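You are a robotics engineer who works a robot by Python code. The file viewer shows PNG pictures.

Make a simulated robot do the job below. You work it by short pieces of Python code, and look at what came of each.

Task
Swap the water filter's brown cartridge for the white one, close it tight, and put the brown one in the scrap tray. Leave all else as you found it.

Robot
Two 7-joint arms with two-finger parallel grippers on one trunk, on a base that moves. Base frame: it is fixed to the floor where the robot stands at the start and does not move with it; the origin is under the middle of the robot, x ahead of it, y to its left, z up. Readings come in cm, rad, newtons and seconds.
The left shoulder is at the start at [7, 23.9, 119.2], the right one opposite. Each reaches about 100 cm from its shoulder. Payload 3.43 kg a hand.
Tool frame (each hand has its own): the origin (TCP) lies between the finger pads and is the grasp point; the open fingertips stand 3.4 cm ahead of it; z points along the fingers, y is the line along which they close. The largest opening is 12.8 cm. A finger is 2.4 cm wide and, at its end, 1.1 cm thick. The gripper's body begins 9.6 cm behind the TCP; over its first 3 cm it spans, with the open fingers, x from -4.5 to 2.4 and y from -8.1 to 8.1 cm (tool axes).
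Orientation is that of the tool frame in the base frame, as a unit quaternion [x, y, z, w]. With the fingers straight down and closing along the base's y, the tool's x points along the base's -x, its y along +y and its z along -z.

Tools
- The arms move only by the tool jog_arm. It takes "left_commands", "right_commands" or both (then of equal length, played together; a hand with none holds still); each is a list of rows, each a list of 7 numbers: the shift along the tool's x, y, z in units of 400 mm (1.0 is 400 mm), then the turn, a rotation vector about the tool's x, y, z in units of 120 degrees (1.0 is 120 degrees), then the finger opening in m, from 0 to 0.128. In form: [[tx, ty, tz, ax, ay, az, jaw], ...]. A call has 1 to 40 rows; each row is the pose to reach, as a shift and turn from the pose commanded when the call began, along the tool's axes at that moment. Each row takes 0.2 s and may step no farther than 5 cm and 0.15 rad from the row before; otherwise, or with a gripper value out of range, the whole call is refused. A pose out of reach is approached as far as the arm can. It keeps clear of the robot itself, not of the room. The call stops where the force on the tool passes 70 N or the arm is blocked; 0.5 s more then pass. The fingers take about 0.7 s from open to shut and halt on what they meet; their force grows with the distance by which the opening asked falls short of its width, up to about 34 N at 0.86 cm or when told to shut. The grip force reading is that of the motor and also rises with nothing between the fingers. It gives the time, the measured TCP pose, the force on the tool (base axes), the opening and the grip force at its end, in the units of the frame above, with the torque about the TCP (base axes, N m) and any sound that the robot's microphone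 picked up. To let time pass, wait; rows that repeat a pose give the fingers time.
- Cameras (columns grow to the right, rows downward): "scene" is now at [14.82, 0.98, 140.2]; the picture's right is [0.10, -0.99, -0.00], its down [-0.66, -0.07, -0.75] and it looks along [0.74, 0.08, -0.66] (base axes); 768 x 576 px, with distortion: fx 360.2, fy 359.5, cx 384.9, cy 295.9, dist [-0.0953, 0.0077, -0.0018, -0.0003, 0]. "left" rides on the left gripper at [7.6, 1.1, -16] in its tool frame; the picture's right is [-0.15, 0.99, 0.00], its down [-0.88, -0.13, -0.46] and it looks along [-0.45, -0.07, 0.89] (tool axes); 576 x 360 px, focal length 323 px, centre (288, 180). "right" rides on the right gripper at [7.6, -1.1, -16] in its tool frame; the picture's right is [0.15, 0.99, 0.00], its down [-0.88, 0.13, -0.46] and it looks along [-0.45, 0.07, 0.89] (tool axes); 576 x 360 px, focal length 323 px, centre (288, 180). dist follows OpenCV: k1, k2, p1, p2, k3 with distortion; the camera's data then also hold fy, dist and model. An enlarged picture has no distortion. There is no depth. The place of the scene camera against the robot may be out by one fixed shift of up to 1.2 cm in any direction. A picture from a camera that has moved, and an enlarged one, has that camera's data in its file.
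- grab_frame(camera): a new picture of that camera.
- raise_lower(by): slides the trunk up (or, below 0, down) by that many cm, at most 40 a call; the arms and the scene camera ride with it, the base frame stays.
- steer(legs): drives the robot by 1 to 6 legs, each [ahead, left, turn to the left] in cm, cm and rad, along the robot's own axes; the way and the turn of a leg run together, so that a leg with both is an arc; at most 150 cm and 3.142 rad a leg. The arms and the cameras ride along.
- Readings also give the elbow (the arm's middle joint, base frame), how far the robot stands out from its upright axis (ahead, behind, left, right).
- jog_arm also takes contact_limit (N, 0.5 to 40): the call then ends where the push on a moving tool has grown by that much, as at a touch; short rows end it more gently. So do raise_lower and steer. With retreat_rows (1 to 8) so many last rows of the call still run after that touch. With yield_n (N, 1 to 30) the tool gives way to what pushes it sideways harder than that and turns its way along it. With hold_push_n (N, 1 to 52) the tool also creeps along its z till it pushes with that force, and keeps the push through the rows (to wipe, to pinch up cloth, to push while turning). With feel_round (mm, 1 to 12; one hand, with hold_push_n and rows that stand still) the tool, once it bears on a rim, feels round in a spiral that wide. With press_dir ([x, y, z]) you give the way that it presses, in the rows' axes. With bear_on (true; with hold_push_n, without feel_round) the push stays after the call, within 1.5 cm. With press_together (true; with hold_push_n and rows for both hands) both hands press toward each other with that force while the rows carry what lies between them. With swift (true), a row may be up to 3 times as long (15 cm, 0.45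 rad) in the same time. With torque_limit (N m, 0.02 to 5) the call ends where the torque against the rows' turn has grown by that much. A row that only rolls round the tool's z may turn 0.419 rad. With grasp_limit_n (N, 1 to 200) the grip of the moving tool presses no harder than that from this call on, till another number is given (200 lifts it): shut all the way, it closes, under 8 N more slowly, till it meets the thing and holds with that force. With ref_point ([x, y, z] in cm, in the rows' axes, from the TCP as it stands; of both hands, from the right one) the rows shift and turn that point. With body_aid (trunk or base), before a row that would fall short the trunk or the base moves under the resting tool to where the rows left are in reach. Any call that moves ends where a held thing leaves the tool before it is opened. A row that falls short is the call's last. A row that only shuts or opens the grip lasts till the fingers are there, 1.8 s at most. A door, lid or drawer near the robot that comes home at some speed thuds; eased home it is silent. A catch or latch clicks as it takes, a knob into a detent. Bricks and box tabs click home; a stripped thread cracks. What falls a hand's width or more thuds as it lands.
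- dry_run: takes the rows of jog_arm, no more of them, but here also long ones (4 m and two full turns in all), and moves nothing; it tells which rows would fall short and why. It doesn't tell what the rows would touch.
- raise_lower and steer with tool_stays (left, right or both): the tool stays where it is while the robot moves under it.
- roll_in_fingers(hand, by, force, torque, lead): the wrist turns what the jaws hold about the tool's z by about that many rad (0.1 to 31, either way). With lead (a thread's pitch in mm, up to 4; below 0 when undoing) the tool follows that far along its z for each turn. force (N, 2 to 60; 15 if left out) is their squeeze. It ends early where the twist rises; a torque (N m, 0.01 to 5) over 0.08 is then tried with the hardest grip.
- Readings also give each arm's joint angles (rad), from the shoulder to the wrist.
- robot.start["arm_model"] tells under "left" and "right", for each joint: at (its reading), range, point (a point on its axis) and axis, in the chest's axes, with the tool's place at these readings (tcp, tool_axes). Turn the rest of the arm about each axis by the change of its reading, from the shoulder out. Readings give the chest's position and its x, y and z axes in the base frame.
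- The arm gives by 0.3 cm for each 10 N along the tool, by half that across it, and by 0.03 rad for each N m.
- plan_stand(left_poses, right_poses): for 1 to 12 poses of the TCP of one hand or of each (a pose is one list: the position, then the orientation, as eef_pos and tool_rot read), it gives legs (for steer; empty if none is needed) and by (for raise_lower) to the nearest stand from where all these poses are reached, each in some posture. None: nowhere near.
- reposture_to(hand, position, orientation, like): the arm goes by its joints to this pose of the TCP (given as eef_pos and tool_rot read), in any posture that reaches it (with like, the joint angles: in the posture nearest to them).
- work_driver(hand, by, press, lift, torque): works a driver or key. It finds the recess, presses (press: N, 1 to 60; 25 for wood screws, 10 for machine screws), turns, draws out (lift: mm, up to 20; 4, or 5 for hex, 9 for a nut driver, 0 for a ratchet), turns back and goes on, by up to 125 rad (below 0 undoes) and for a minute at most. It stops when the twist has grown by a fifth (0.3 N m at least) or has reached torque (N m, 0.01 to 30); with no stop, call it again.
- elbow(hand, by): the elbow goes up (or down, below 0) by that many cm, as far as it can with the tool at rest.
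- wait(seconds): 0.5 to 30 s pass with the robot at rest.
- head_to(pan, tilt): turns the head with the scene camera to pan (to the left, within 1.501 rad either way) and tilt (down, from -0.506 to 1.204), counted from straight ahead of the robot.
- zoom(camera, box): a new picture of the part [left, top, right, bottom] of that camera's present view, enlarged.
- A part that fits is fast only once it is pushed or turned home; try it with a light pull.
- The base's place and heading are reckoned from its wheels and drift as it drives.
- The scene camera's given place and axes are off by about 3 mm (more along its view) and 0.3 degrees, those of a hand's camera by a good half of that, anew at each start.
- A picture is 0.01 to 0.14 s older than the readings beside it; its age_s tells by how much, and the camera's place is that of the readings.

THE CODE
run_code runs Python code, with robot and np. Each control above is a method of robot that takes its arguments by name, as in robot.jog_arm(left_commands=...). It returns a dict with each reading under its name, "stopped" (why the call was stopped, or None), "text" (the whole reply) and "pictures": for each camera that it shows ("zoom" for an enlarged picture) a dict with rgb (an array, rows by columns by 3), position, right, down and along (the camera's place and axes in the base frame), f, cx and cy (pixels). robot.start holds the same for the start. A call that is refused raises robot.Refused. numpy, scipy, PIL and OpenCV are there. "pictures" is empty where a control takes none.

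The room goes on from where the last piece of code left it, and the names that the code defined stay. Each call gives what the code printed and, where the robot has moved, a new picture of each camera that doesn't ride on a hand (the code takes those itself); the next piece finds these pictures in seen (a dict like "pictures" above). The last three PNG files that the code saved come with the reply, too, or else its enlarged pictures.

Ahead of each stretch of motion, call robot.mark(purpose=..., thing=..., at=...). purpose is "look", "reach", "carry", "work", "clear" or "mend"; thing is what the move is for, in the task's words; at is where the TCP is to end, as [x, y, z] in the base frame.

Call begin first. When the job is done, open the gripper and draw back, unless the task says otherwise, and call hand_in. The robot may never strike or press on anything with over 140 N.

Request:
begin()

```text
The code runs in /workdir/runs/start0.
clock: 0.0
left_eef_pos: [60.97, 32.63, 120.86]
left_tool_rot: [-0.001, 1.0, 0.0, -0.001]
left_force: [0.2, -0.3, 0.1]
left_moment: [0.01, -0.03, 0.02]
left_grip_width: 12.8
left_grasp_force: 0.0
left_joint angles: [1.876, 0.796, -1.346, 1.538, -1.354, 2.011, -2.327]
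left_elbow: [37.39, 52.07, 129.54]
right_eef_pos: [45.99, -24.49, 122.54]
right_tool_rot: [0.0, 1.0, 0.0, -0.001]
right_force: [0.1, 0.4, 0.1]
right_moment: [-0.02, 0.0, 0.0]
right_grip_width: 12.8
right_grasp_force: 0.1
right_joint angles: [1.899, 0.813, -1.185, 2.011, -1.061, 2.009, -1.784]
right_elbow: [36.6, -53.14, 130.57]
trunk travel left (down, up): [-67.2, 26.8]
robot x, y, heading: [0.01, 0.05, 0.001]
stands out: [66.9, 29.9, 60.4, 60.9]
chest position: [0.45, 0.1, 119.3]
chest axes: [[1.0, 0.0, -0.004], [0.0, 1.0, -0.0001], [0.004, 0.0001, 1.0]]
head pan, tilt: [0.103, 0.723]
at 0 s; pictures: scene
```

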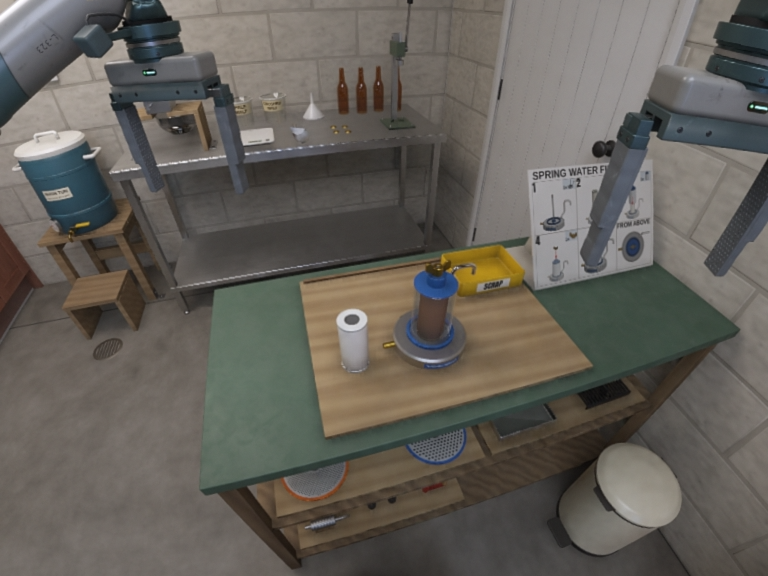

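```python
from PIL import Image
print(robot.start.keys())
def save(p,name): Image.fromarray(p['rgb']).save(name)
z=robot.zoom(camera="scene", box=[515,150,675,295]); save(z['pictures']['zoom'],'card.png')
z2=robot.zoom(camera="scene", box=[370,245,510,380]); save(z2['pictures']['zoom'],'filt.png')
print({k:v for k,v in z2['pictures']['zoom'].items() if k!='rgb'}, z2['pictures']['zoom']['rgb'].shape)
print(robot.start['arm_model'])
```

```text
dict_keys(['stopped', 'text', 'clock', 'left_eef_pos', 'left_tool_rot', 'left_force', 'left_moment', 'left_grip_width', 'left_grasp_force', 'left_joint angles', 'left_elbow', 'right_eef_pos', 'right_tool_rot', 'right_force', 'right_moment', 'right_grip_width', 'right_grasp_force', 'right_joint angles', 'right_elbow', 'trunk travel left (down, up)', 'robot x, y, heading', 'stands out', 'chest position', 'chest axes', 'head pan, tilt', 'pictures', 'arm_model'])
{'position': array([ 14.82,   0.98, 140.2 ]), 'right': array([ 1.031e-01, -9.947e-01, -3.000e-04]), 'down': array([-0.6601, -0.0683, -0.748 ]), 'along': array([ 0.744 ,  0.0773, -0.6637]), 'f': 1508.9, 'cx': 148.3, 'cy': 216.0, 'age_s': 0.036} (576, 768, 3)
{'left': {'at': [1.87605, 0.79639, -1.34635, 1.53711, -1.35455, 2.01132, -2.32687], 'range': [[-1.15192, 2.96706], [-0.40143, 2.56563], [-2.56563, 2.56563], [0.03491, 2.51327], [-2.86234, 2.86234], [-2.00713, 2.00713], [-3.00197, 3.00197]], 'point': [[6.52, 16.31, 0.06], [6.52, 23.93, 0.07], [15.08, 33.11, 2.8], [37.01, 52.32, 10.57], [45.77, 47.65, 15.86], [59.92, 32.61, 25.73], [59.96, 32.61, 20.23]], 'axis': [[0.0, -1.0, -0.0001], [-0.3044, -0.0001, 0.9526], [-0.6661, -0.7148, -0.2129], [0.4483, -0.1555, -0.8803], [-0.6182, 0.6573, -0.431], [0.7268, 0.6869, 0.0051], [-0.0071, 0.0001, 1.0]], 'slides': [False, False, False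, False, False, False, False], 'tcp': [60.09, 32.6, 2.13], 'tool_axes': [[-1.0, -0.001, -0.0071], [-0.001, 1.0, -0.0001], [0.0071, -0.0001, -1.0]]}, 'right': {'at': [1.89892, 0.81385, -1.18438, 2.01079, -1.06064, 2.00887, -1.78338], 'range': [[-1.15192, 2.96706], [-0.40143, 2.56563], [-2.56563, 2.56563], [0.03491, 2.51327], [-2.86234, 2.86234], [-2.00713, 2.00713], [-3.00197, 3.00197]], 'point': [[6.52, -16.35, 0.06], [6.52, -23.96, 0.06], [14.87, -33.3, 2.94], [36.01, -53.03, 11.53], [40.67, -44.76, 17.57], [44.98, -24.5, 27.32], [45.02, -24.5, 21.82]], 'axis': [[0.0, -1.0, -0.0001], [0.3261, 0.0001, -0.9454], [0.6492, -0.727, 0.2238], [-0.561, -0.2589, 0.7863], [0.1882, 0.885, 0.4258], [-0.9774, 0.2111, -0.0067], [0.0069, 0.0002, -1.0]], 'slides': [False, False, False, False, False, False, False], 'tcp': [45.14, -24.5, 3.72], 'tool_axes': [[-1.0, 0.0002, -0.0069], [0.0002, 1.0, 0.0002], [0.0069, 0.0002, -1.0]]}}
at 0 s; pictures: card.png, filt.png
```

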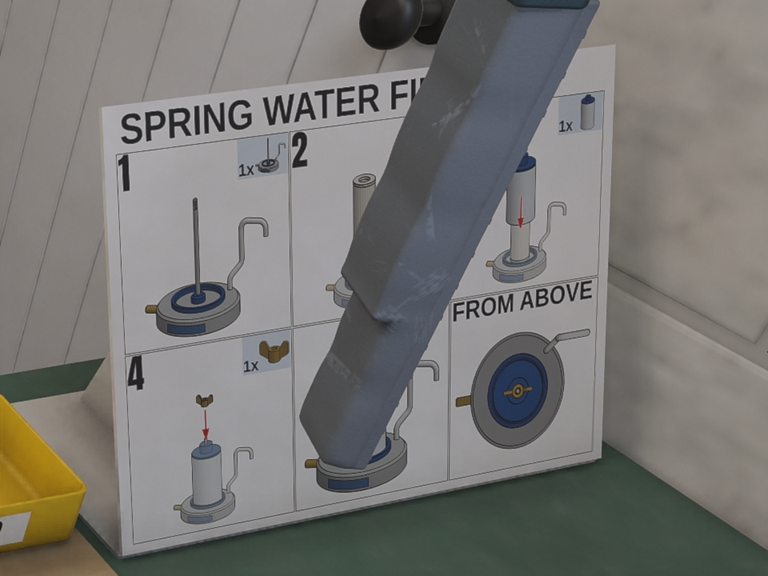

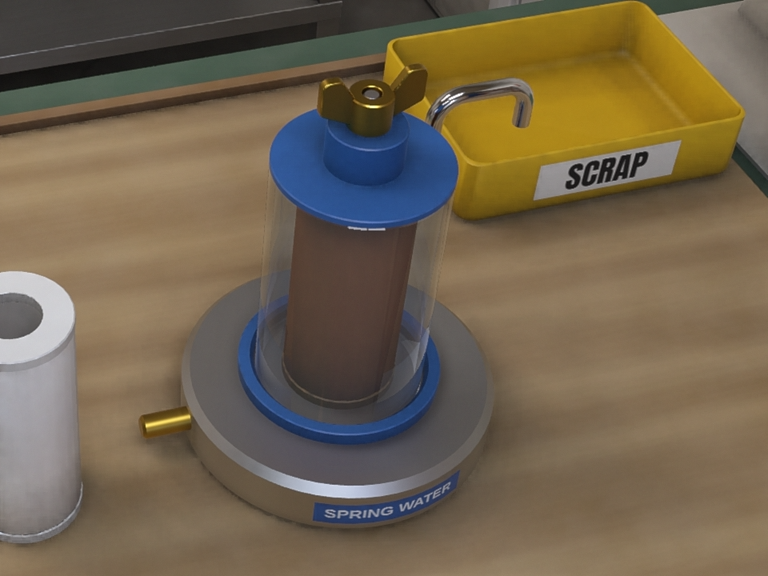

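```python
S0=robot.grab_frame(camera="scene")['pictures']['scene']
L0=robot.grab_frame(camera="left")['pictures']['left']
R0=robot.grab_frame(camera="right")['pictures']['right']
for p in (S0,L0,R0): print({k:v for k,v in p.items() if k!='rgb'})
save(L0,'L0.png'); save(R0,'R0.png')
z3=robot.zoom(camera="scene", box=[290,230,610,450])['pictures']['zoom']; save(z3,'board.png')
print({k:v for k,v in z3.items() if k!='rgb'})
```

```text
{'position': array([ 14.82,   0.98, 140.2 ]), 'right': array([ 1.031e-01, -9.947e-01, -3.000e-04]), 'down': array([-0.6601, -0.0683, -0.748 ]), 'along': array([ 0.744 ,  0.0773, -0.6637]), 'f': 360.2, 'cx': 384.9, 'cy': 295.9, 'fy': 359.5, 'dist': array([-0.0953,  0.0077, -0.0018, -0.0003,  0.    ]), 'model': 'radial', 'age_s': 0.036}
{'position': array([ 53.41,  33.85, 136.78]), 'right': array([1.460e-01, 9.893e-01, 7.000e-04]), 'down': array([ 0.8816, -0.1304,  0.4537]), 'along': array([ 0.4489, -0.0657, -0.8912]), 'f': 322.9, 'cx': 288.0, 'cy': 180.0, 'age_s': 0.037}
{'position': array([ 38.55, -25.58, 138.49]), 'right': array([-1.458e-01,  9.894e-01, -7.000e-04]), 'down': array([0.8816, 0.1303, 0.4537]), 'along': array([ 0.4489,  0.0656, -0.8912]), 'f': 322.9, 'cx': 288.0, 'cy': 180.0, 'age_s': 0.039}
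{'position': array([ 14.82,   0.98, 140.2 ]), 'right': array([ 1.031e-01, -9.947e-01, -3.000e-04]), 'down': array([-0.6601, -0.0683, -0.748 ]), 'along': array([ 0.744 ,  0.0773, -0.6637]), 'f': 820.2, 'cx': 221.8, 'cy': 178.2, 'age_s': 0.036}
at 0 s; pictures: L0.png, R0.png, board.png
```

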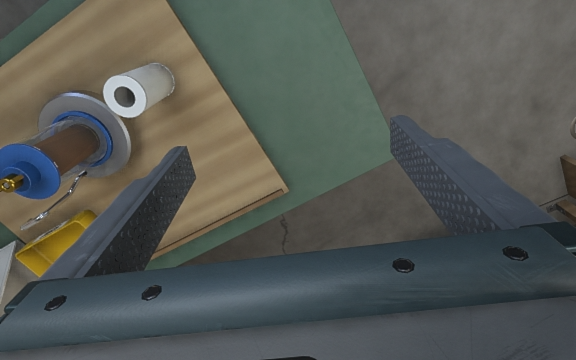

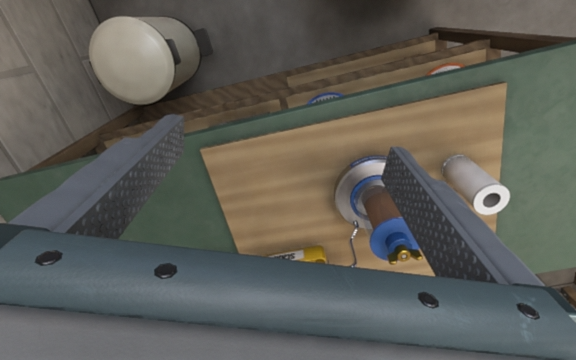

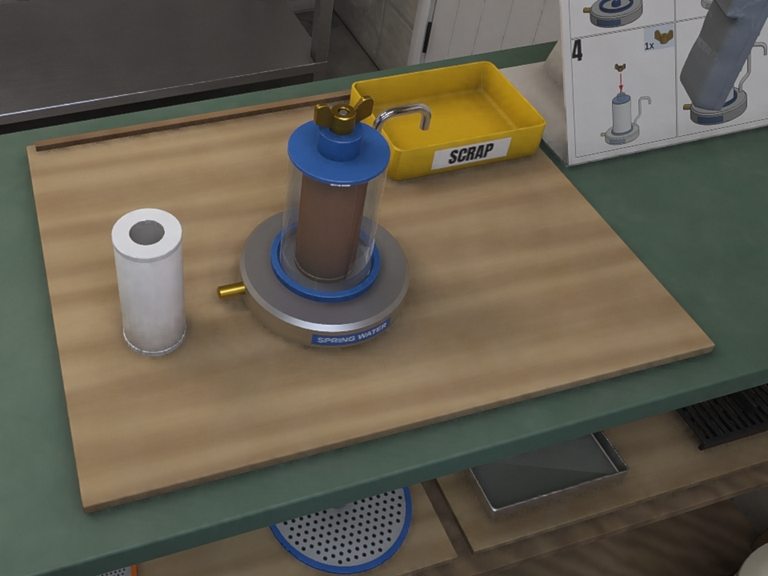

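```python
def Z(cam,box,name):
    p=robot.zoom(camera=cam,box=box)['pictures']['zoom']; save(p,name); print(name,p['rgb'].shape,p['f'],p['cx'],p['cy']); return p
ZL=Z('left',[0,50,200,235],'ZL.png')
ZR=Z('right',[325,140,525,275],'ZR.png')
ZS=Z('scene',[325,250,495,378],'ZS.png')
```

```text
ZL.png (360, 576, 3) 628.4 560.4 253.0
ZR.png (360, 576, 3) 861.2 -77.3 106.7
ZS.png (576, 768, 3) 1595.5 270.1 205.4
at 0 s; pictures: ZL.png, ZR.png, ZS.png
```

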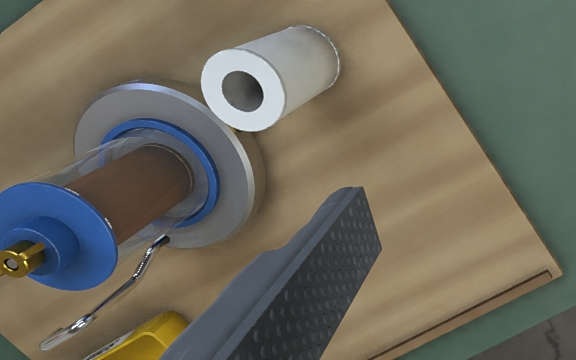

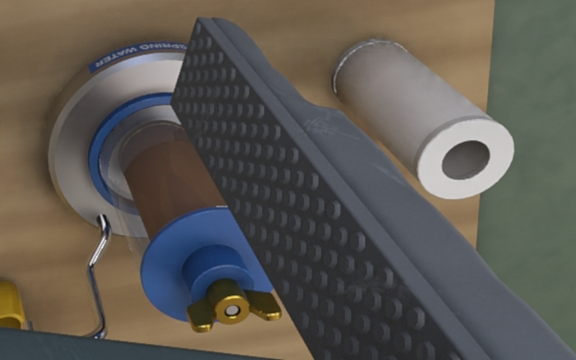

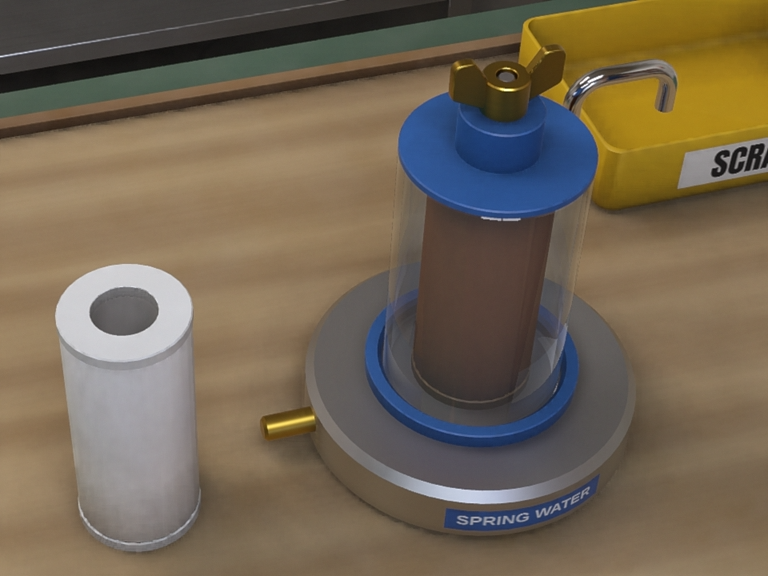

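```python
import cv2
from scipy.spatial.transform import Rotation as Rot
from scipy.optimize import least_squares
np.set_printoptions(precision=3,suppress=True)
def ray(p,u,v):
    if 'dist' in p and p['dist'] is not None:
        K=np.array([[p['f'],0,p['cx']],[0,p.get('fy',p['f']),p['cy']],[0,0,1]])
        x,y=cv2.undistortPoints(np.array([[[u,v]]],float),K,np.array(p['dist'],float))[0,0]
    else:
        x=(u-p['cx'])/p['f']; y=(v-p['cy'])/p['f']
    d=np.array(p['along'])+x*np.array(p['right'])+y*np.array(p['down'])
    return np.array(p['position'],float), d/np.linalg.norm(d)
def proj(p,X):
    X=np.atleast_2d(X)-np.array(p['position'])
    z=X@p['along']; x=X@p['right']/z; y=X@p['down']/z
    if 'dist' in p and p['dist'] is not None:
        k1,k2,p1,p2,k3=p['dist']; r2=x*x+y*y; s=1+k1*r2+k2*r2*r2+k3*r2**3
        x,y=x*s+2*p1*x*y+p2*(r2+2*x*x), y*s+p1*(r2+2*y*y)+2*p2*x*y
    return np.stack([p['cx']+p['f']*x,p['cy']+p.get('fy',p['f'])*y],1)
def tri(*obs):
    A=np.zeros((3,3)); b=np.zeros(3); rs=[ray(*o) for o in obs]
    for o,d in rs:
        M=np.eye(3)-np.outer(d,d); A+=M; b+=M@o
    X=np.linalg.solve(A,b)
    return X,[round(float(np.linalg.norm(np.cross(X-o,d))),2) for o,d in rs]
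def onz(p,u,v,z):
    o,d=ray(p,u,v); return o+d*(z-o[2])/d[2]
print('nut top',tri((ZS,507,75),(ZL,10.5,264),(ZR,232,310)), tri((ZL,10.5,264),(ZR,232,310)))
print('white top',tri((ZS,124.5,311),(ZL,242,91),(ZR,466,160)), tri((ZL,242,91),(ZR,466,160)))
print('board near-left corner', tri((z3,84,507),(R0,507,83)))
print('board near-right corner', tri((z3,714,346),(R0,201,149)))
print('board far-left corner', tri((z3,28,147),(L0,289,191)))
print('spout tip', tri((ZS,664,108),(ZL,50,340)))
print('spout base', tri((ZR,103,219),(ZL,165,239)))
```

```text
nut top (array([ 67.231,  -3.668, 101.182]), [0.49, 0.28, 0.41]) (array([ 67.199,  -4.033, 101.044]), [0.18, 0.18])
white top (array([59.891, 11.183, 93.554]), [0.48, 0.24, 0.39]) (array([59.892, 10.86 , 93.401]), [0.13, 0.13])
board near-left corner (array([43.57 , 14.423, 79.831]), [0.23, 0.23])
board near-right corner (array([ 64.265, -38.802,  79.607]), [0.36, 0.36])
board far-left corner (array([83.273, 29.77 , 81.972]), [0.17, 0.17])
spout tip (array([ 76.511, -11.697,  93.654]), [0.49, 0.49])
spout base (array([73.417, -6.525, 83.778]), [0.17, 0.17])
at 0 s; pictures: none, as the robot has not moved
```

```python
for (u,v),X in (((507,75),[67.199,-4.033,101.044]),((124.5,311),[59.892,10.86,93.401])):
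    o,d=ray(ZS,u,v); X=np.array(X); print((X-o)-d*((X-o)@d))
ZN=Z('scene',[410,256,466,298],'ZN.png')
ZRN=Z('right',[365,222,445,272],'ZRN.png')
ZLN=Z('left',[0,140,96,200],'ZLN.png')
```

```text
[-0.207 -0.822 -0.191]
[-0.045 -0.8   -0.227]
ZN.png (576, 768, 3) 4442.7 -274.0 522.1
ZRN.png (360, 576, 3) 2325.1 -554.4 -302.4
ZLN.png (360, 576, 3) 1937.6 1728.0 240.0
at 0 s; pictures: ZN.png, ZRN.png, ZLN.png
```

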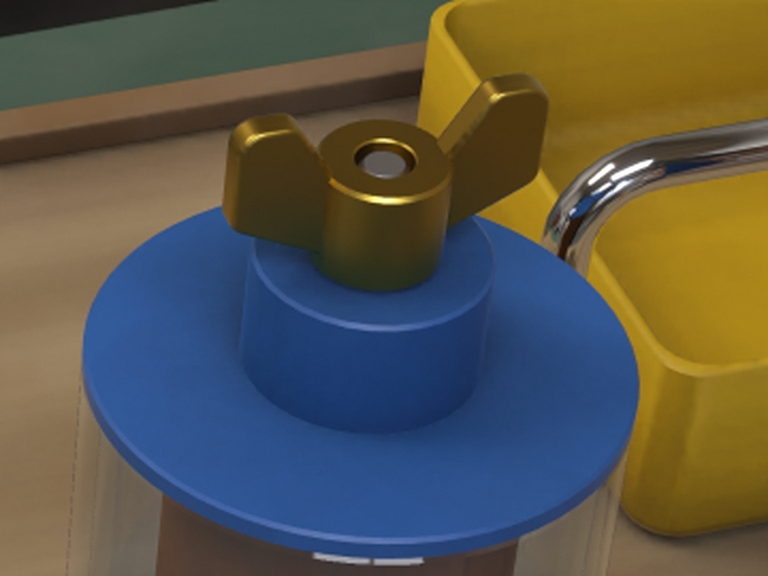

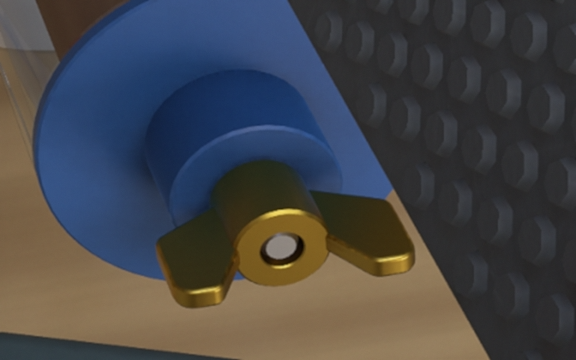

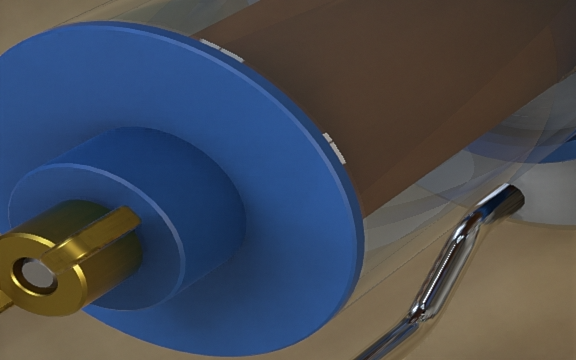

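```python
OFF=np.array([-0.12,-0.81,-0.21])
def fix(p):
    q=dict(p); q['position']=np.array(p['position'])+OFF; return q
ZNf,ZSf,z3f,S0f=fix(ZN),fix(ZS),fix(z3),fix(S0)
N,e=tri((ZNf,385,159),(ZRN,282,247),(ZLN,34,275)); print('nut top',N,e)
print('wing L top',tri((ZNf,262,121),(ZRN,394,265)))
print('wing R top',tri((ZNf,511,81),(ZRN,200,297)))
def circ_on_axis(p,pts,c):
    # z and r of a circle round the vertical axis at c
    def res(x): return [np.linalg.norm(onz(p,u,v,x[0])[:2]-c[:2])-x[1] for u,v in pts]
    r=least_squares(res,[90,3]); return r.x, np.abs(r.fun).max()
def circ_at(p,pts,z):
    P=np.array([onz(p,u,v,z)[:2] for u,v in pts])
    r=least_squares(lambda x: np.linalg.norm(P-x[:2],axis=1)-x[2],[*P.mean(0),2]); return r.x,np.abs(r.fun).max()
print('nut top',circ_on_axis(ZNf,[(318,160),(451,163),(385,120),(382,203)],N))
print('nut bottom',circ_on_axis(ZNf,[(314,258),(378,292),(440,262),(345,285),(415,284)],N))
print('boss top',circ_on_axis(ZNf,[(251,255),(493,262),(372,329),(300,312),(450,311)],N))
print('boss bottom',circ_on_axis(ZNf,[(242,355),(362,431),(482,372),(290,412),(440,413)],N))
print('lid top',circ_on_axis(ZNf,[(84,350),(638,385),(370,541),(200,497),(540,503),(160,237),(570,270)],N))
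print('ring top outer',circ_on_axis(ZSf,[(365,350),(578,365),(475,437),(400,413),(550,411)],N))
print('base top',circ_on_axis(ZSf,[(314,370),(627,385),(480,490),(380,463),(580,460)],N))
print('base bottom',circ_on_axis(ZSf,[(470,534),(380,511),(330,467),(570,508)],N))
print('brown bottom',circ_on_axis(ZSf,[(412,370),(470,409),(528,380),(440,401),(505,402)],N))
W,e=tri((ZSf,124.5,311),(ZL,242,91),(ZR,466,160)); print(W,e)
print('white top',circ_on_axis(ZSf,[(56,315),(193,310),(125,264),(125,361)],W))
print('white hole',circ_on_axis(ZSf,[(90,312),(159,310),(124,287),(124,336)],W))
print('white bottom',circ_on_axis(ZSf,[(78,508),(140,552),(201,498),(105,543),(180,537)],W))
for nm,uv in dict(nl=(84,507),nr=(714,346),fl=(28,147)).items(): print(nm,onz(z3f,*uv,80.5))
```

```text
nut top [ 67.218  -4.004 101.058] [0.01, 0.16, 0.17]
wing L top (array([ 66.824,  -2.151, 101.937]), [0.03, 0.03])
wing R top (array([ 68.237,  -5.745, 101.892]), [0.03, 0.03])
nut top (array([101.036,   0.987]), np.float64(0.02574415344909342))
nut bottom (array([95.347,  4.639]), np.float64(0.6071393513157375))
boss top (array([94.875,  4.917]), np.float64(1.2987778714871707))
boss bottom (array([92.128,  5.604]), np.float64(1.1363934735888401))
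lid top (array([97.314,  4.11 ]), np.float64(0.1131344577184632))
ring top outer (array([84.507,  4.974]), np.float64(0.24940774696342416))
base top (array([83.749,  7.376]), np.float64(0.199031350904864))
base bottom (array([80.689,  7.543]), np.float64(0.1770228834800971))
brown bottom (array([83.893,  2.804]), np.float64(0.08155681295639772))
[59.887 10.861 93.38 ] [0.02, 0.12, 0.15]
white top (array([93.348,  2.796]), np.float64(0.0048330801255578315))
white hole (array([93.343,  1.411]), np.float64(0.005589814965147877))
white bottom (array([80.927,  2.831]), np.float64(0.06956726744704955))
nl [43.229 13.571 80.5  ]
nr [ 63.552 -38.688  80.5  ]
fl [84.453 29.666 80.5  ]
at 0 s; pictures: none, as the robot has not moved
```

```python
def circ_on_axis(p,pts,c,z0):
    def res(x): return [np.linalg.norm(onz(p,u,v,x[0])[:2]-c[:2])-x[1] for u,v in pts]
    r=least_squares(res,[z0,1.5]); return r.x, round(np.abs(r.fun).max(),3)
print('nut bottom',circ_on_axis(ZNf,[(314,258),(378,292),(440,262),(345,285),(415,284)],N,99.5))
print('boss top',circ_on_axis(ZNf,[(251,255),(493,262),(372,329),(300,312),(450,311)],N,99.5), circ_at(ZNf,[(251,255),(493,262),(372,329),(300,312),(450,311)],99.4))
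print('boss bottom',circ_on_axis(ZNf,[(242,355),(362,431),(482,372),(290,412),(440,413)],N,97.5))
print('lid',circ_at(ZNf,[(84,350),(638,385),(370,541),(200,497),(540,503),(160,237),(570,270)],97.3))
print('ring',circ_at(ZSf,[(365,350),(578,365),(475,437),(400,413),(550,411)],84.5))
print('base top',circ_at(ZSf,[(314,370),(627,385),(480,490),(380,463),(580,460)],83.7))
def overlay(p,circs,name,pts=(),scale=1):
    im=cv2.resize(p['rgb'].copy(),None,fx=scale,fy=scale,interpolation=cv2.INTER_CUBIC)
    t=np.linspace(0,2*np.pi,72,endpoint=False)
    for (x,y,z,r) in circs:
        uv=(proj(p,np.stack([x+r*np.cos(t),y+r*np.sin(t),z+0*t],1))+.5)*scale-.5
        for a in uv: cv2.circle(im,(int(round(a[0])),int(round(a[1]))),1,(255,0,0),-1)
    for X in pts:
        a=(proj(p,X)[0]+.5)*scale-.5; cv2.drawMarker(im,(int(round(a[0])),int(round(a[1]))),(0,255,0),cv2.MARKER_CROSS,12,1)
    Image.fromarray(im).save(name)
cs=[(*N[:2],101.05,1.0),(*N[:2],99.35,1.85),(*N[:2],97.35,4.15),(*N[:2],84.5,5.0),(*N[:2],83.7,7.4),(*N[:2],80.7,7.7),(*N[:2],83.9,2.8),(*W[:2],93.35,2.8),(*W[:2],80.8,2.8)]
overlay(ZSf,cs,'o1.png'); overlay(ZL,cs,'o2.png',scale=2); overlay(ZR,cs,'o3.png',scale=2)
```

```text
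nut bottom (array([99.381,  0.955]), np.float64(0.04))
boss top (array([99.327,  1.769]), np.float64(0.106)) (array([67.148, -3.937,  1.78 ]), np.float64(0.062055623138997706))
boss bottom (array([97.428,  1.803]), np.float64(0.067))
lid (array([67.238, -3.974,  4.112]), np.float64(0.09162184218522729))
ring (array([67.266, -3.87 ,  5.   ]), np.float64(0.14543508081322543))
base top (array([67.314, -3.878,  7.416]), np.float64(0.10723286825357015))
at 0 s; pictures: o1.png, o2.png, o3.png
```

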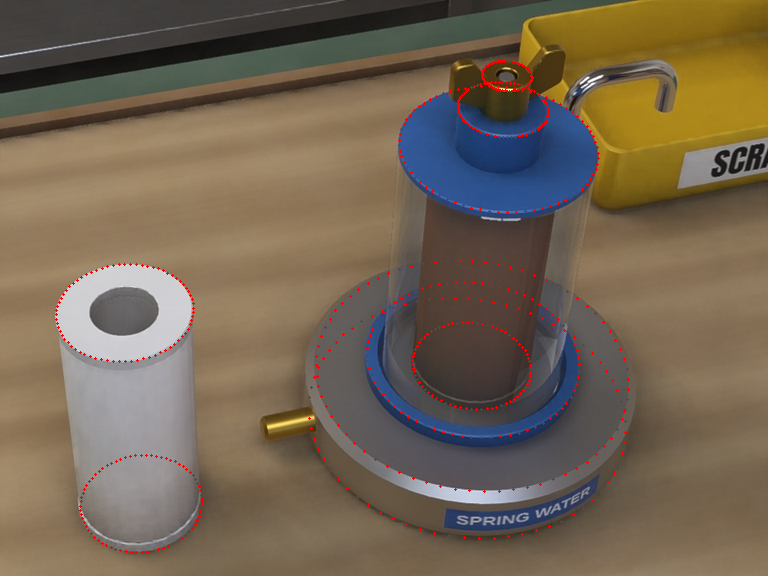

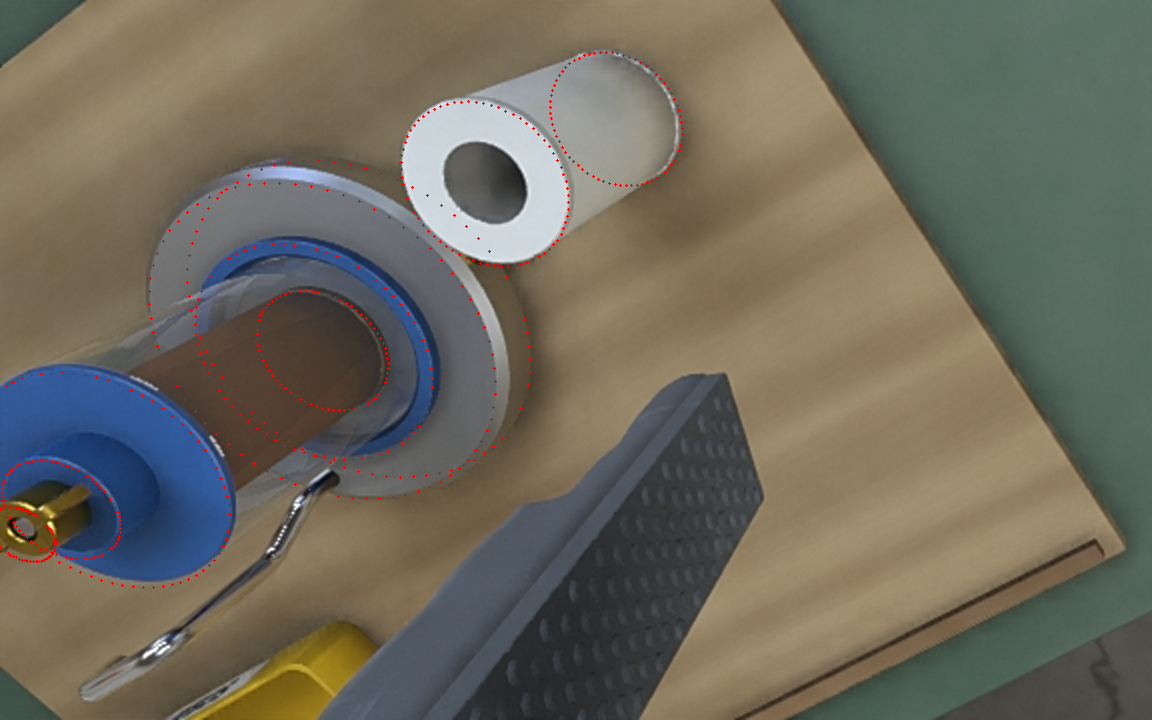

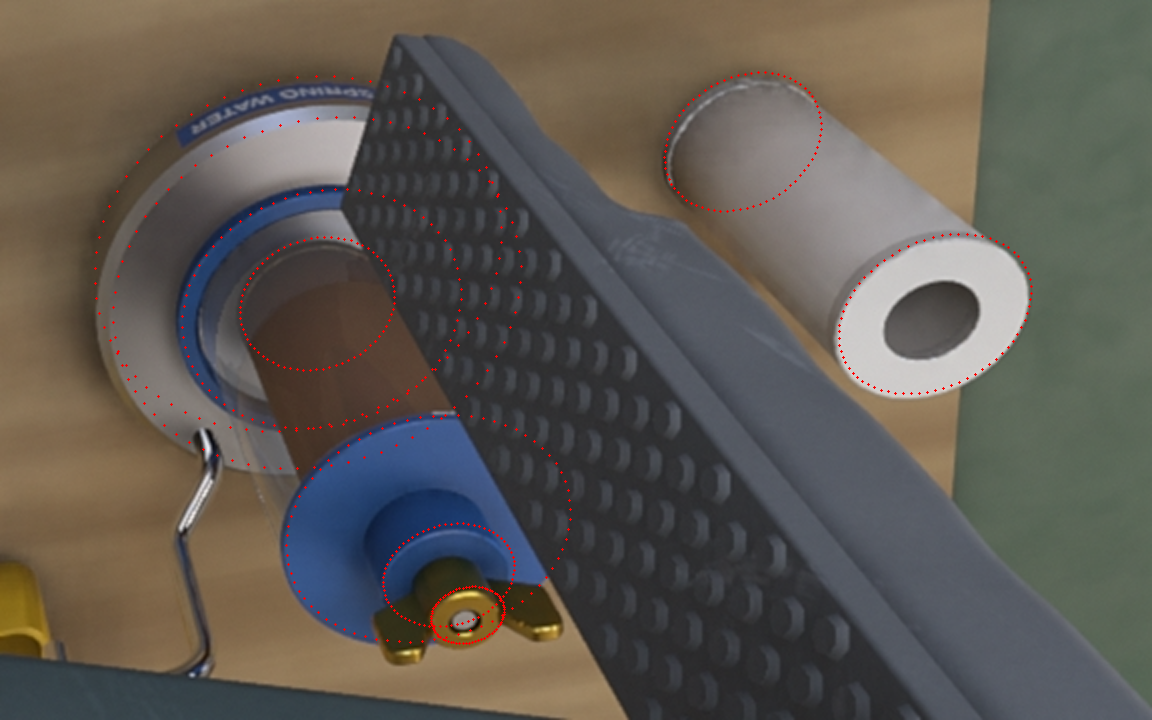

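```python
ZT=fix(Z('scene',[430,230,550,320],'ZT.png'))
ZLT=Z('left',[0,160,200,285],'ZLT.png')
ZRT=Z('right',[255,205,375,280],'ZRT.png')
```

```text
ZT.png (576, 768, 3) 2232.6 -279.9 420.1
ZLT.png (360, 576, 3) 930.0 829.4 57.6
ZRT.png (360, 576, 3) 1550.1 158.4 -120.0
at 0 s; pictures: ZT.png, ZLT.png, ZRT.png
```

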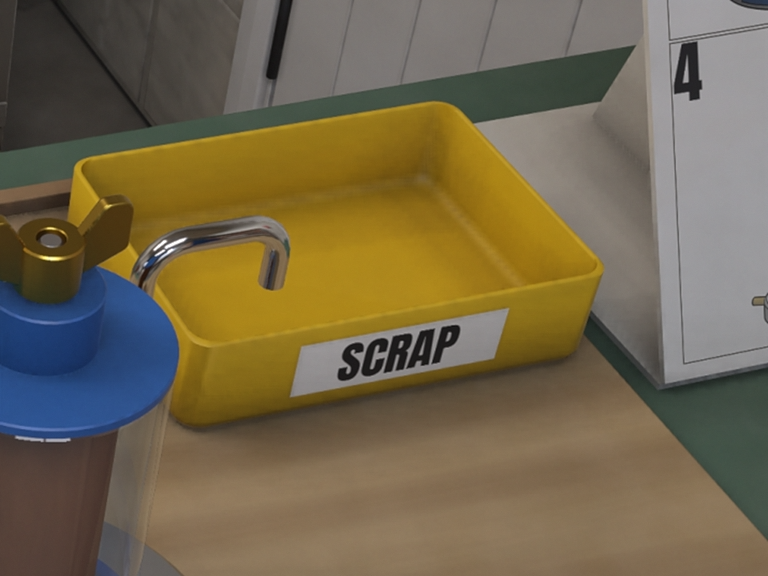

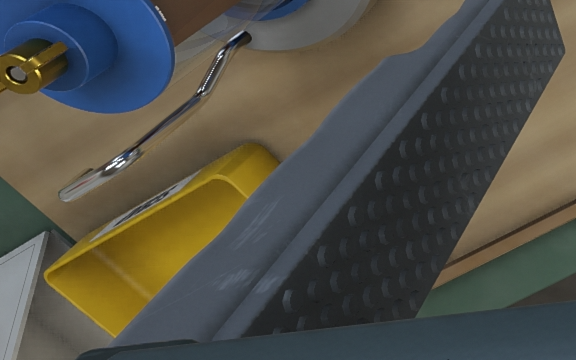

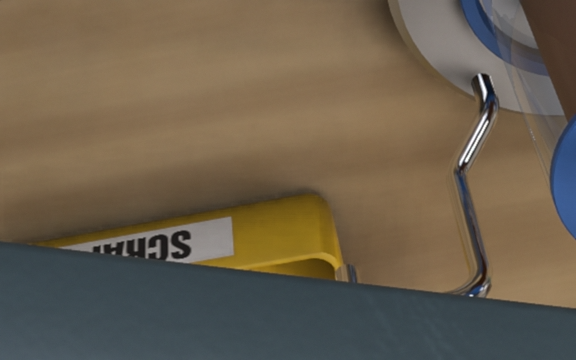

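```python
print('tray near right',tri((ZT,602,270),(ZLT,45,276)))
print('tray near left',tri((ZT,198,345),(ZLT,219,175)))
for uv in [(76,162),(445,101),(602,270),(198,345)]: print(onz(ZT,*uv,85.0))
print('tray bottom', onz(ZT,195,429,80.8), onz(ZT,575,355,80.8))
print('spout knee',tri((ZLT,200,97),(ZRT,460,170)))
print('spout top1',tri((ZT,172,245),(ZLT,118,163)))
print('spout top2',tri((ZT,270,228),(ZLT,68,195)))
print('card corner',tri((ZT,662,388),(ZLT,48,231)))
def Rtool(head,pitch):
    # z points along heading, pitch below horizontal; pitch 90, heading 0 is the start orientation
    h,p=np.radians(head),np.radians(pitch)
    z=np.array([np.cos(h)*np.cos(p),np.sin(h)*np.cos(p),-np.sin(p)]); y=np.array([-np.sin(h),np.cos(h),0]); x=np.cross(y,z)
    return Rot.from_matrix(np.stack([x,y,z],1))
st=robot.start
cmd={h:[np.array(st[h+'_eef_pos'],float),Rot.from_quat(st[h+'_tool_rot']),0.128] for h in('left','right')}
def row(h,p,R,j):
    p0,R0_,_=cmd[h]
    return [*(R0_.inv().apply(np.array(p)-p0)/40),*((R0_.inv()*R).as_rotvec()/np.radians(120)),j]
def FK(h,q):
    m=st['arm_model'][h]; p=np.array(m['tcp']); A=np.array(m['tool_axes']).T; el=np.array(m['point'][3]); 
    for i in range(6,-1,-1):
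        r=Rot.from_rotvec(np.array(m['axis'][i])*(q[i]-m['at'][i])); c=np.array(m['point'][i])
        p=r.apply(p-c)+c; A=r.as_matrix()@A
        if i<3: el=r.apply(el-c)+c
    return p,A,el
A0=np.array([67.22,-4.0])
for nm,p,R in [('housing',[*A0,91.5],Rtool(35,25)),('housing up',[*A0,111],Rtool(35,25)),('park',[66,-24,88.6],Rtool(10,25)),('tray',[90,-19,91],Rtool(5,25)),('tray up',[90,-19,100],Rtool(5,25)),('white',[*W[:2],90],Rtool(35,25))]:
    print(nm,robot.dry_run(right_commands=[row('right',p,R,0.128)])['text'])
for hd in (-68.5,21.5,111.5):
    print(hd,robot.dry_run(left_commands=[row('left',[*A0,103],Rtool(hd,90),0.06)])['text'])
```

```text
tray near right (array([ 88.554, -27.498,  85.183]), [0.14, 0.14])
tray near left (array([ 82.016, -11.204,  85.424]), [0.03, 0.03])
[94.407 -6.819 85.   ]
[100.788 -23.125  85.   ]
[ 89.012 -27.707  85.   ]
[ 82.578 -11.31   85.   ]
tray bottom [ 82.461 -11.775  80.8  ] [ 88.708 -27.636  80.8  ]
spout knee (array([75.264, -7.815, 87.774]), [0.09, 0.09])
spout top1 (array([75.616, -8.565, 94.551]), [0.28, 0.28])
spout top2 (array([ 76.976, -11.984,  94.68 ]), [0.12, 0.12])
card corner (array([ 88.091, -31.252,  79.795]), [0.05, 0.05])
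housing every row is in reach
housing up every row is in reach
park right hand would fall short: row 1 (row 1: joint 5 at its end (1 is at the shoulder); short by 4.5 cm and 0.122 rad; another posture of the arm reaches the last pose; with body_aid the robot looks for a place from which the rows are in reach)
tray right hand would fall short: row 1 (row 1: joint 5 at its end (1 is at the shoulder); short by 1.2 cm and 0.035 rad; another posture of the arm reaches the last pose; with body_aid the robot looks for a place from which the rows are in reach)
tray up every row is in reach
white right hand would fall short: row 1 (row 1: joint 5 at its end (1 is at the shoulder); short by 6.1 cm and 0.157 rad; another posture of the arm reaches the last pose; with body_aid the robot looks for a place from which the rows are in reach)
-68.5 left hand would fall short: row 1 (row 1: joint 7 at its end (1 is at the shoulder); short by 6.4 cm and 0.192 rad; another posture of the arm reaches the last pose; with body_aid the robot looks for a place from which the rows are in reach)
21.5 every row is in reach
111.5 every row is in reach
at 0 s; pictures: scene
```

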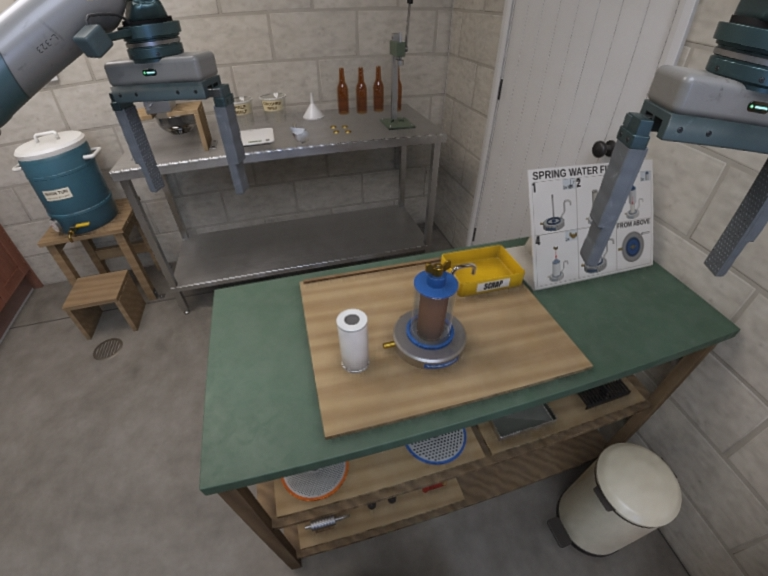

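```python
TR=np.array([91.3,-17.2])
def chain(pitch,h0,hp,ht,hw,park=(64,-23)):
    seq=[([*(A0-10*np.array([np.cos(np.radians(h0)),np.sin(np.radians(h0))])),97],h0),([*A0,91.5],h0),([*A0,111],h0),([*park,100],hp),([*park,88.6],hp),([*park,103],hp),([*A0,93],h0),([*A0,112],h0),([*TR,102],ht),([*TR,90.5],ht),([*TR,104],ht),([60,-5,108],hw),([*W[:2],90],hw),([*W[:2],110],hw),([*A0,112],h0),([*A0,93],h0)]
    return robot.dry_run(right_commands=[row('right',p,Rtool(h,pitch),0.128) for p,h in seq])['text']
for a in [(25,25,5,5,25),(30,25,5,5,25),(30,35,10,5,35),(35,30,5,5,30),(40,30,5,5,30)]:
    try: print(a,chain(*a))
    except robot.Refused as e: print(a,e)
print(robot.dry_run(left_commands=[row('left',[*A0,103],Rtool(hd,90),0.06) for hd in (111.5,180,240,270,285,200,100,0,-30,-45)])['text'])
```

```text
(25, 25, 5, 5, 25) right hand would fall short: row 1, 2, 3, 4, 5, 6, 7, 8, 10, 13, 14, 16 (row 1: joint 5 at its end (1 is at the shoulder); short by 2.0 cm and 0.07 rad; another posture of the arm reaches the last pose; with body_aid the robot looks for a place from which the rows are in reach)
(30, 25, 5, 5, 25) right hand would fall short: row 2, 5, 6, 7, 13 (row 2: joint 5 at its end (1 is at the shoulder); short by 6.9 cm and 0.0 rad; another posture of the arm reaches the last pose; with body_aid the robot looks for a place from which the rows are in reach)
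(30, 35, 10, 5, 35) right hand would fall short: row 5, 13, 14 (row 5: joint 5 at its end (1 is at the shoulder); short by 4.4 cm and 0.0 rad; another posture of the arm reaches the last pose; with body_aid the robot looks for a place from which the rows are in reach)
(35, 30, 5, 5, 30) right hand would fall short: row 5 (row 5: joint 5 at its end (1 is at the shoulder); short by 2.0 cm and 0.017 rad; another posture of the arm reaches the last pose; with body_aid the robot looks for a place from which the rows are in reach)
(40, 30, 5, 5, 30) every row is in reach
left hand would fall short: row 3, 4, 5, 6, 7 (row 3: joint 7 at its end (1 is at the shoulder); short by 0.0 cm and 1.1 rad; another posture of the arm reaches the last pose; with body_aid the robot looks for a place from which the rows are in reach)
at 0 s; pictures: scene
```

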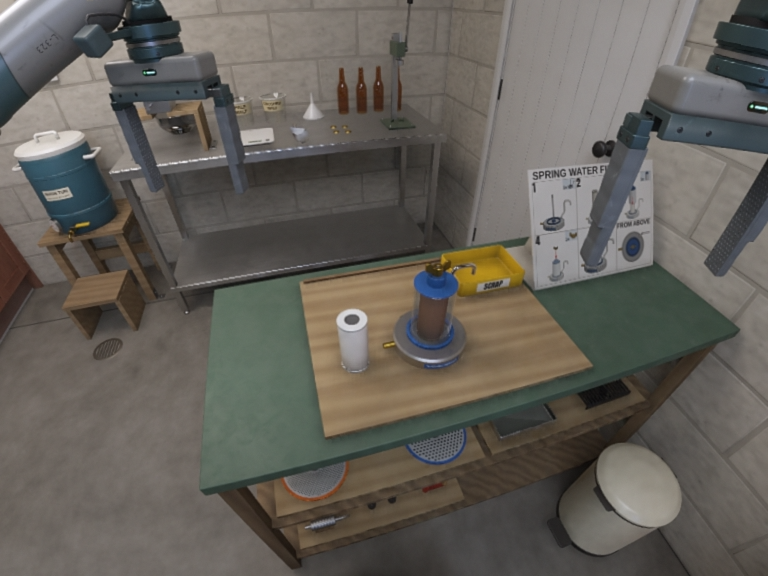

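```python
for a in [(35,35,20,10,40),(36,35,15,10,40),(38,35,15,10,35)]:
    print(a,chain(*a,park=(66,-26)))
print(robot.dry_run(right_commands=[row('right',p,Rtool(h,36),0.128) for p,h in [([*A0,90],35),([*A0,110],35),([66,-26,100],20),([66,-26,86.5],20),([*A0,110],35),([*W[:2],88],40)]])['text'])
rows=[]
for hd in (111.5,180,240,270,285,200,100,0,-30,-45):
    r=row('left',[*A0,103],Rtool(0,90),0.06); r[5]=-hd/120; rows.append(r)
print(robot.dry_run(left_commands=rows)['text'])
```

```text
(35, 35, 20, 10, 40) every row is in reach
(36, 35, 15, 10, 40) every row is in reach
(38, 35, 15, 10, 35) every row is in reach
every row is in reach
every row is in reach
at 0 s; pictures: scene
```

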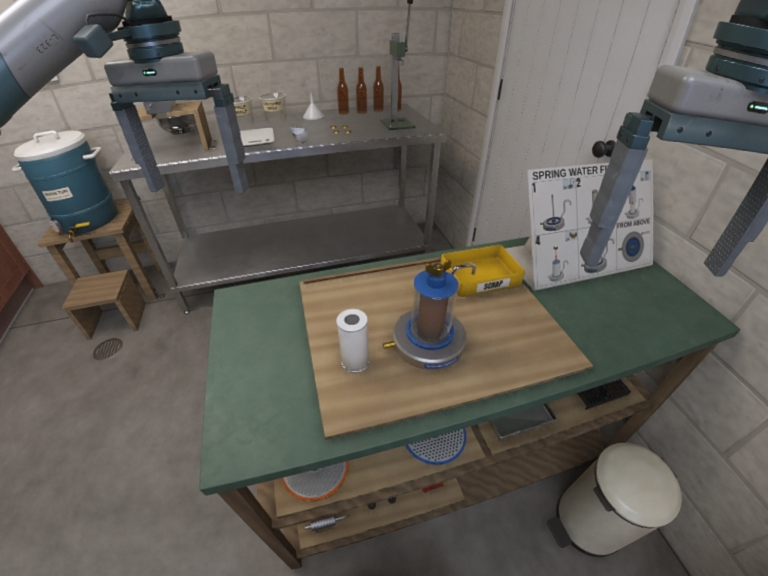

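```python
from scipy.spatial.transform import Slerp
from scipy.ndimage import gaussian_filter1d
def dense(h,wps,round_=0.0):
    P=[cmd[h][0]]+[np.array(w[0],float) for w in wps]; Rs=[cmd[h][1]]+[w[1] for w in wps]; J=[cmd[h][2]]+[w[2] for w in wps]
    s=[0]
    for i in range(1,len(P)):
        s.append(s[-1]+max(np.linalg.norm(P[i]-P[i-1])/4.7,(Rs[i-1].inv()*Rs[i]).magnitude()/0.142,0.02))
    s=np.array(s); t=np.linspace(0,s[-1],600)
    Pd=np.stack([np.interp(t,s,np.array(P)[:,k]) for k in range(3)],1)
    if round_>0:
        sg=round_/4.7/(t[1]-t[0]); pad=np.vstack([2*Pd[0]-Pd[:0:-1],Pd,2*Pd[-1]-Pd[-2::-1]])
        Pd=gaussian_filter1d(pad,sg,axis=0)[599:1199]
    return t,Pd,Slerp(s,Rot.concatenate(Rs)),np.interp(t,s,J)
def profile(n):
    v=np.minimum(np.minimum(np.arange(1,n+1),np.arange(n,0,-1))/2.5,1.0); return np.cumsum(v)/v.sum()
def show(r,hs):
    print('t',r['clock'],'stopped',r['stopped'])
    for h in hs:
        R=Rot.from_quat(r[h+'_tool_rot'])
        print(' ',h,'pos',r[h+'_eef_pos'],'err',np.array(r[h+'_eef_pos'])-cmd[h][0],'rot err deg',np.degrees((R*cmd[h][1].inv()).as_rotvec()).round(2),'F',r[h+'_force'],'M',r[h+'_moment'],'w',r[h+'_grip_width'],'g',r[h+'_grasp_force'])
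    for l in r['text'].splitlines():
        if not any(l.startswith(k) for k in ('clock','left_','right_','trunk','robot x','stands','chest','head')): print('  >',l)
def go(left=None,right=None,speed=1.0,round_=0.0,hold=0,quiet=False,**kw):
    global last
    D={h:dense(h,w,round_) for h,w in(('left',left),('right',right)) if w}
    L=max(d[0][-1] for d in D.values()); n=1
    while np.diff(np.r_[0,profile(n)]).max()*L>speed: n+=1
    args={}
    for h,(t,Pd,sl,J) in D.items():
        rows=[]
        for u in np.minimum(profile(n),1)*t[-1]:
            rows.append([float(x) for x in row(h,[np.interp(u,t,Pd[:,k]) for k in range(3)],sl(u),float(np.clip(np.interp(u,t,J),0,0.128)))])
        args[h+'_commands']=rows+[rows[-1]]*hold
    r=robot.jog_arm(**args,**kw); last=r
    for h,w in(('left',left),('right',right)):
        if w: cmd[h]=[np.array(w[-1][0],float),w[-1][1],w[-1][2]]
    if not quiet or r['stopped']: show(r,D.keys())
    if r['stopped']:
        for h in D: cmd[h][0]=np.array(r[h+'_eef_pos'],float); cmd[h][1]=Rot.from_quat(r[h+'_tool_rot'])
    return r
def G(cam,name=None):
    p=robot.grab_frame(camera=cam)['pictures'][cam]
    if name: save(p,name)
    return p
RH=Rtool(35,35); zH=RH.apply([0,0,1])
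pre=np.array([*A0,90.3])-9*zH
robot.mark(purpose="reach",thing="filter housing and wing nut",at=[float(x) for x in pre])
r=go(left=[([*A0,107],Rtool(111.5,90),0.05)],right=[(pre,RH,0.128)])
print(r['left_joint angles'],r['right_joint angles'],r['chest position'])
L1=G('left'); R1=G('right')
overlay(L1,cs,'o1.png',scale=2); overlay(R1,cs,'o2.png',scale=2)
```

```text
t 4.8 stopped None
  left pos [67.19, -3.97, 107.29] err [-0.03  0.03  0.29] rot err deg [-0.16 -0.03 -0.15] F [-0.1, 0.3, 0.0] M [0.02, 0.01, -0.01] w 4.89 g 0.0
  right pos [61.37, -8.23, 95.43] err [ 0.189 -0.001 -0.032] rot err deg [-0.09 -0.2  -0.19] F [0.5, -0.2, 0.6] M [-0.02, -0.01, -0.01] w 12.8 g 0.0
  > left joints allow a turn about the tool's z of: [2.793, -3.491]
  > right joints allow a turn about the tool's z of: [5.061, -1.396]
[1.888, 0.087, -1.789, 1.213, -1.21, 1.506, -0.117] [1.269, 0.796, -1.513, 2.258, -2.656, 1.004, -2.051] [0.45, -0.09, 119.12]
at 5 s; pictures: scene, o1.png, o2.png
```

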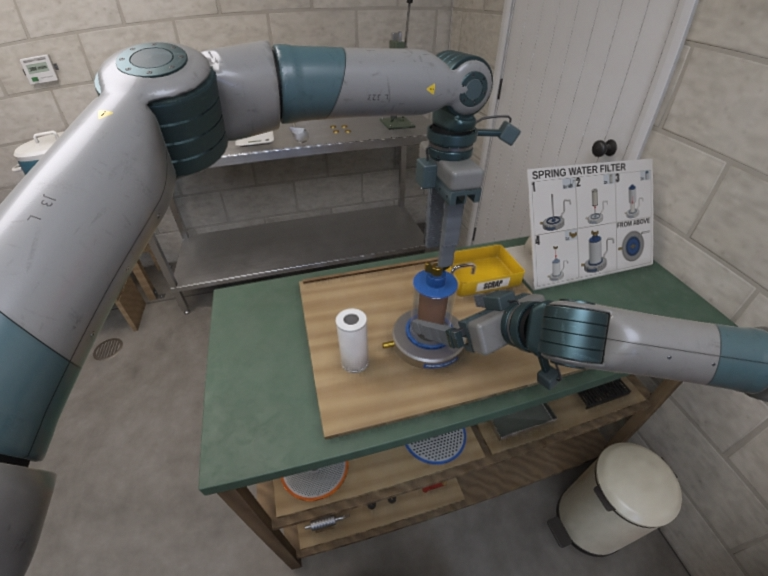

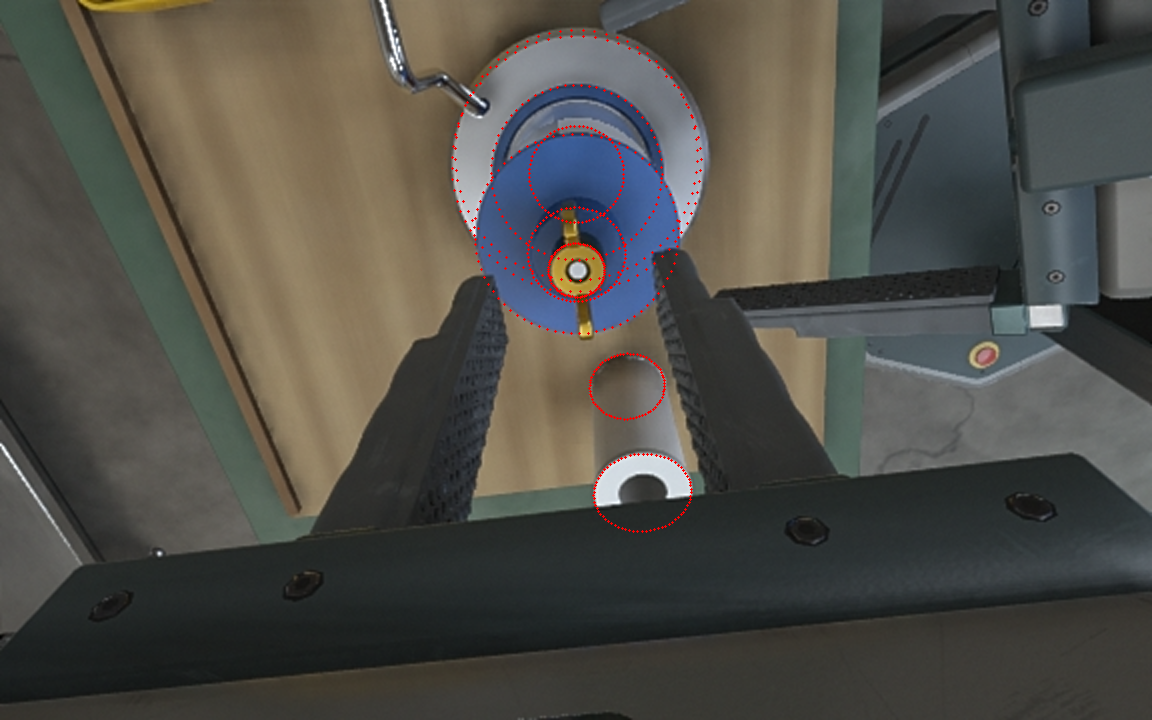

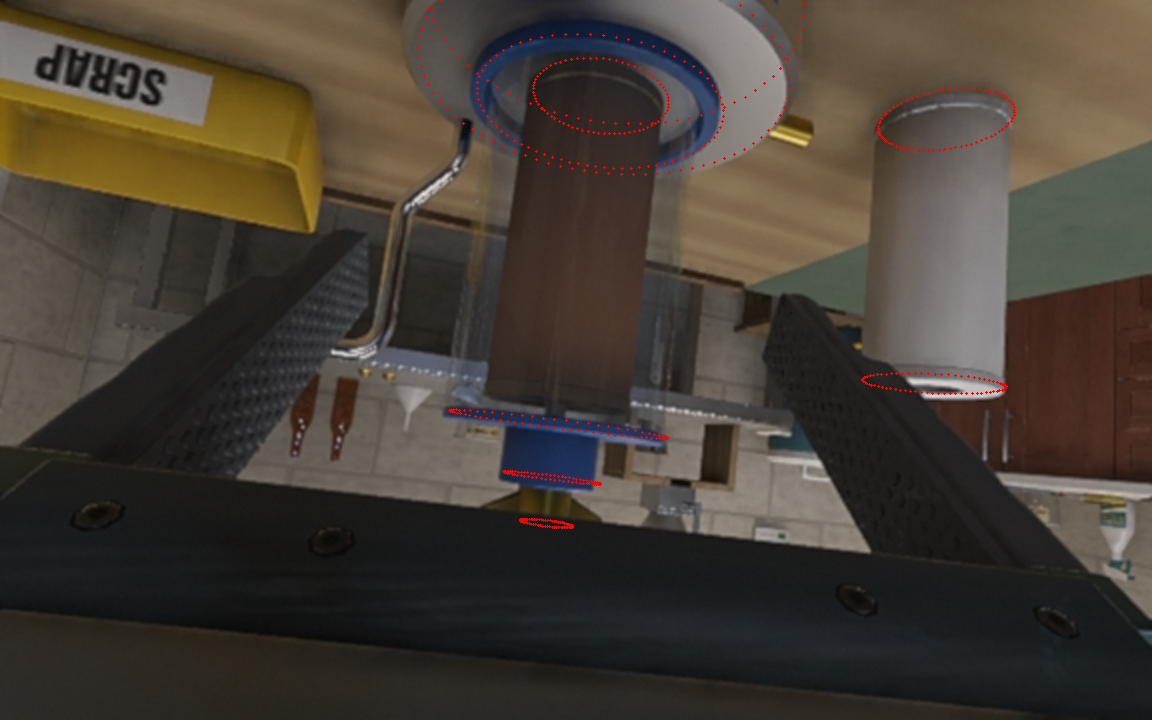

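```python
Z('scene',[520,150,665,295],'card.png')
ZL1=Z('left',[208,85,368,185],'ZL1.png')
ZS1=fix(Z('scene',[395,235,485,302],'ZS1.png'))
print(ZS1['position'],ZS1['along'])
```

```text
card.png (576, 768, 3) 1317.0 -422.6 577.8
ZL1.png (360, 576, 3) 1162.6 288.0 342.0
ZS1.png (576, 768, 3) 3039.5 -85.1 521.3
[ 14.77  -0.01 139.89] [ 0.744  0.078 -0.664]
at 5 s; pictures: card.png, ZL1.png, ZS1.png
```

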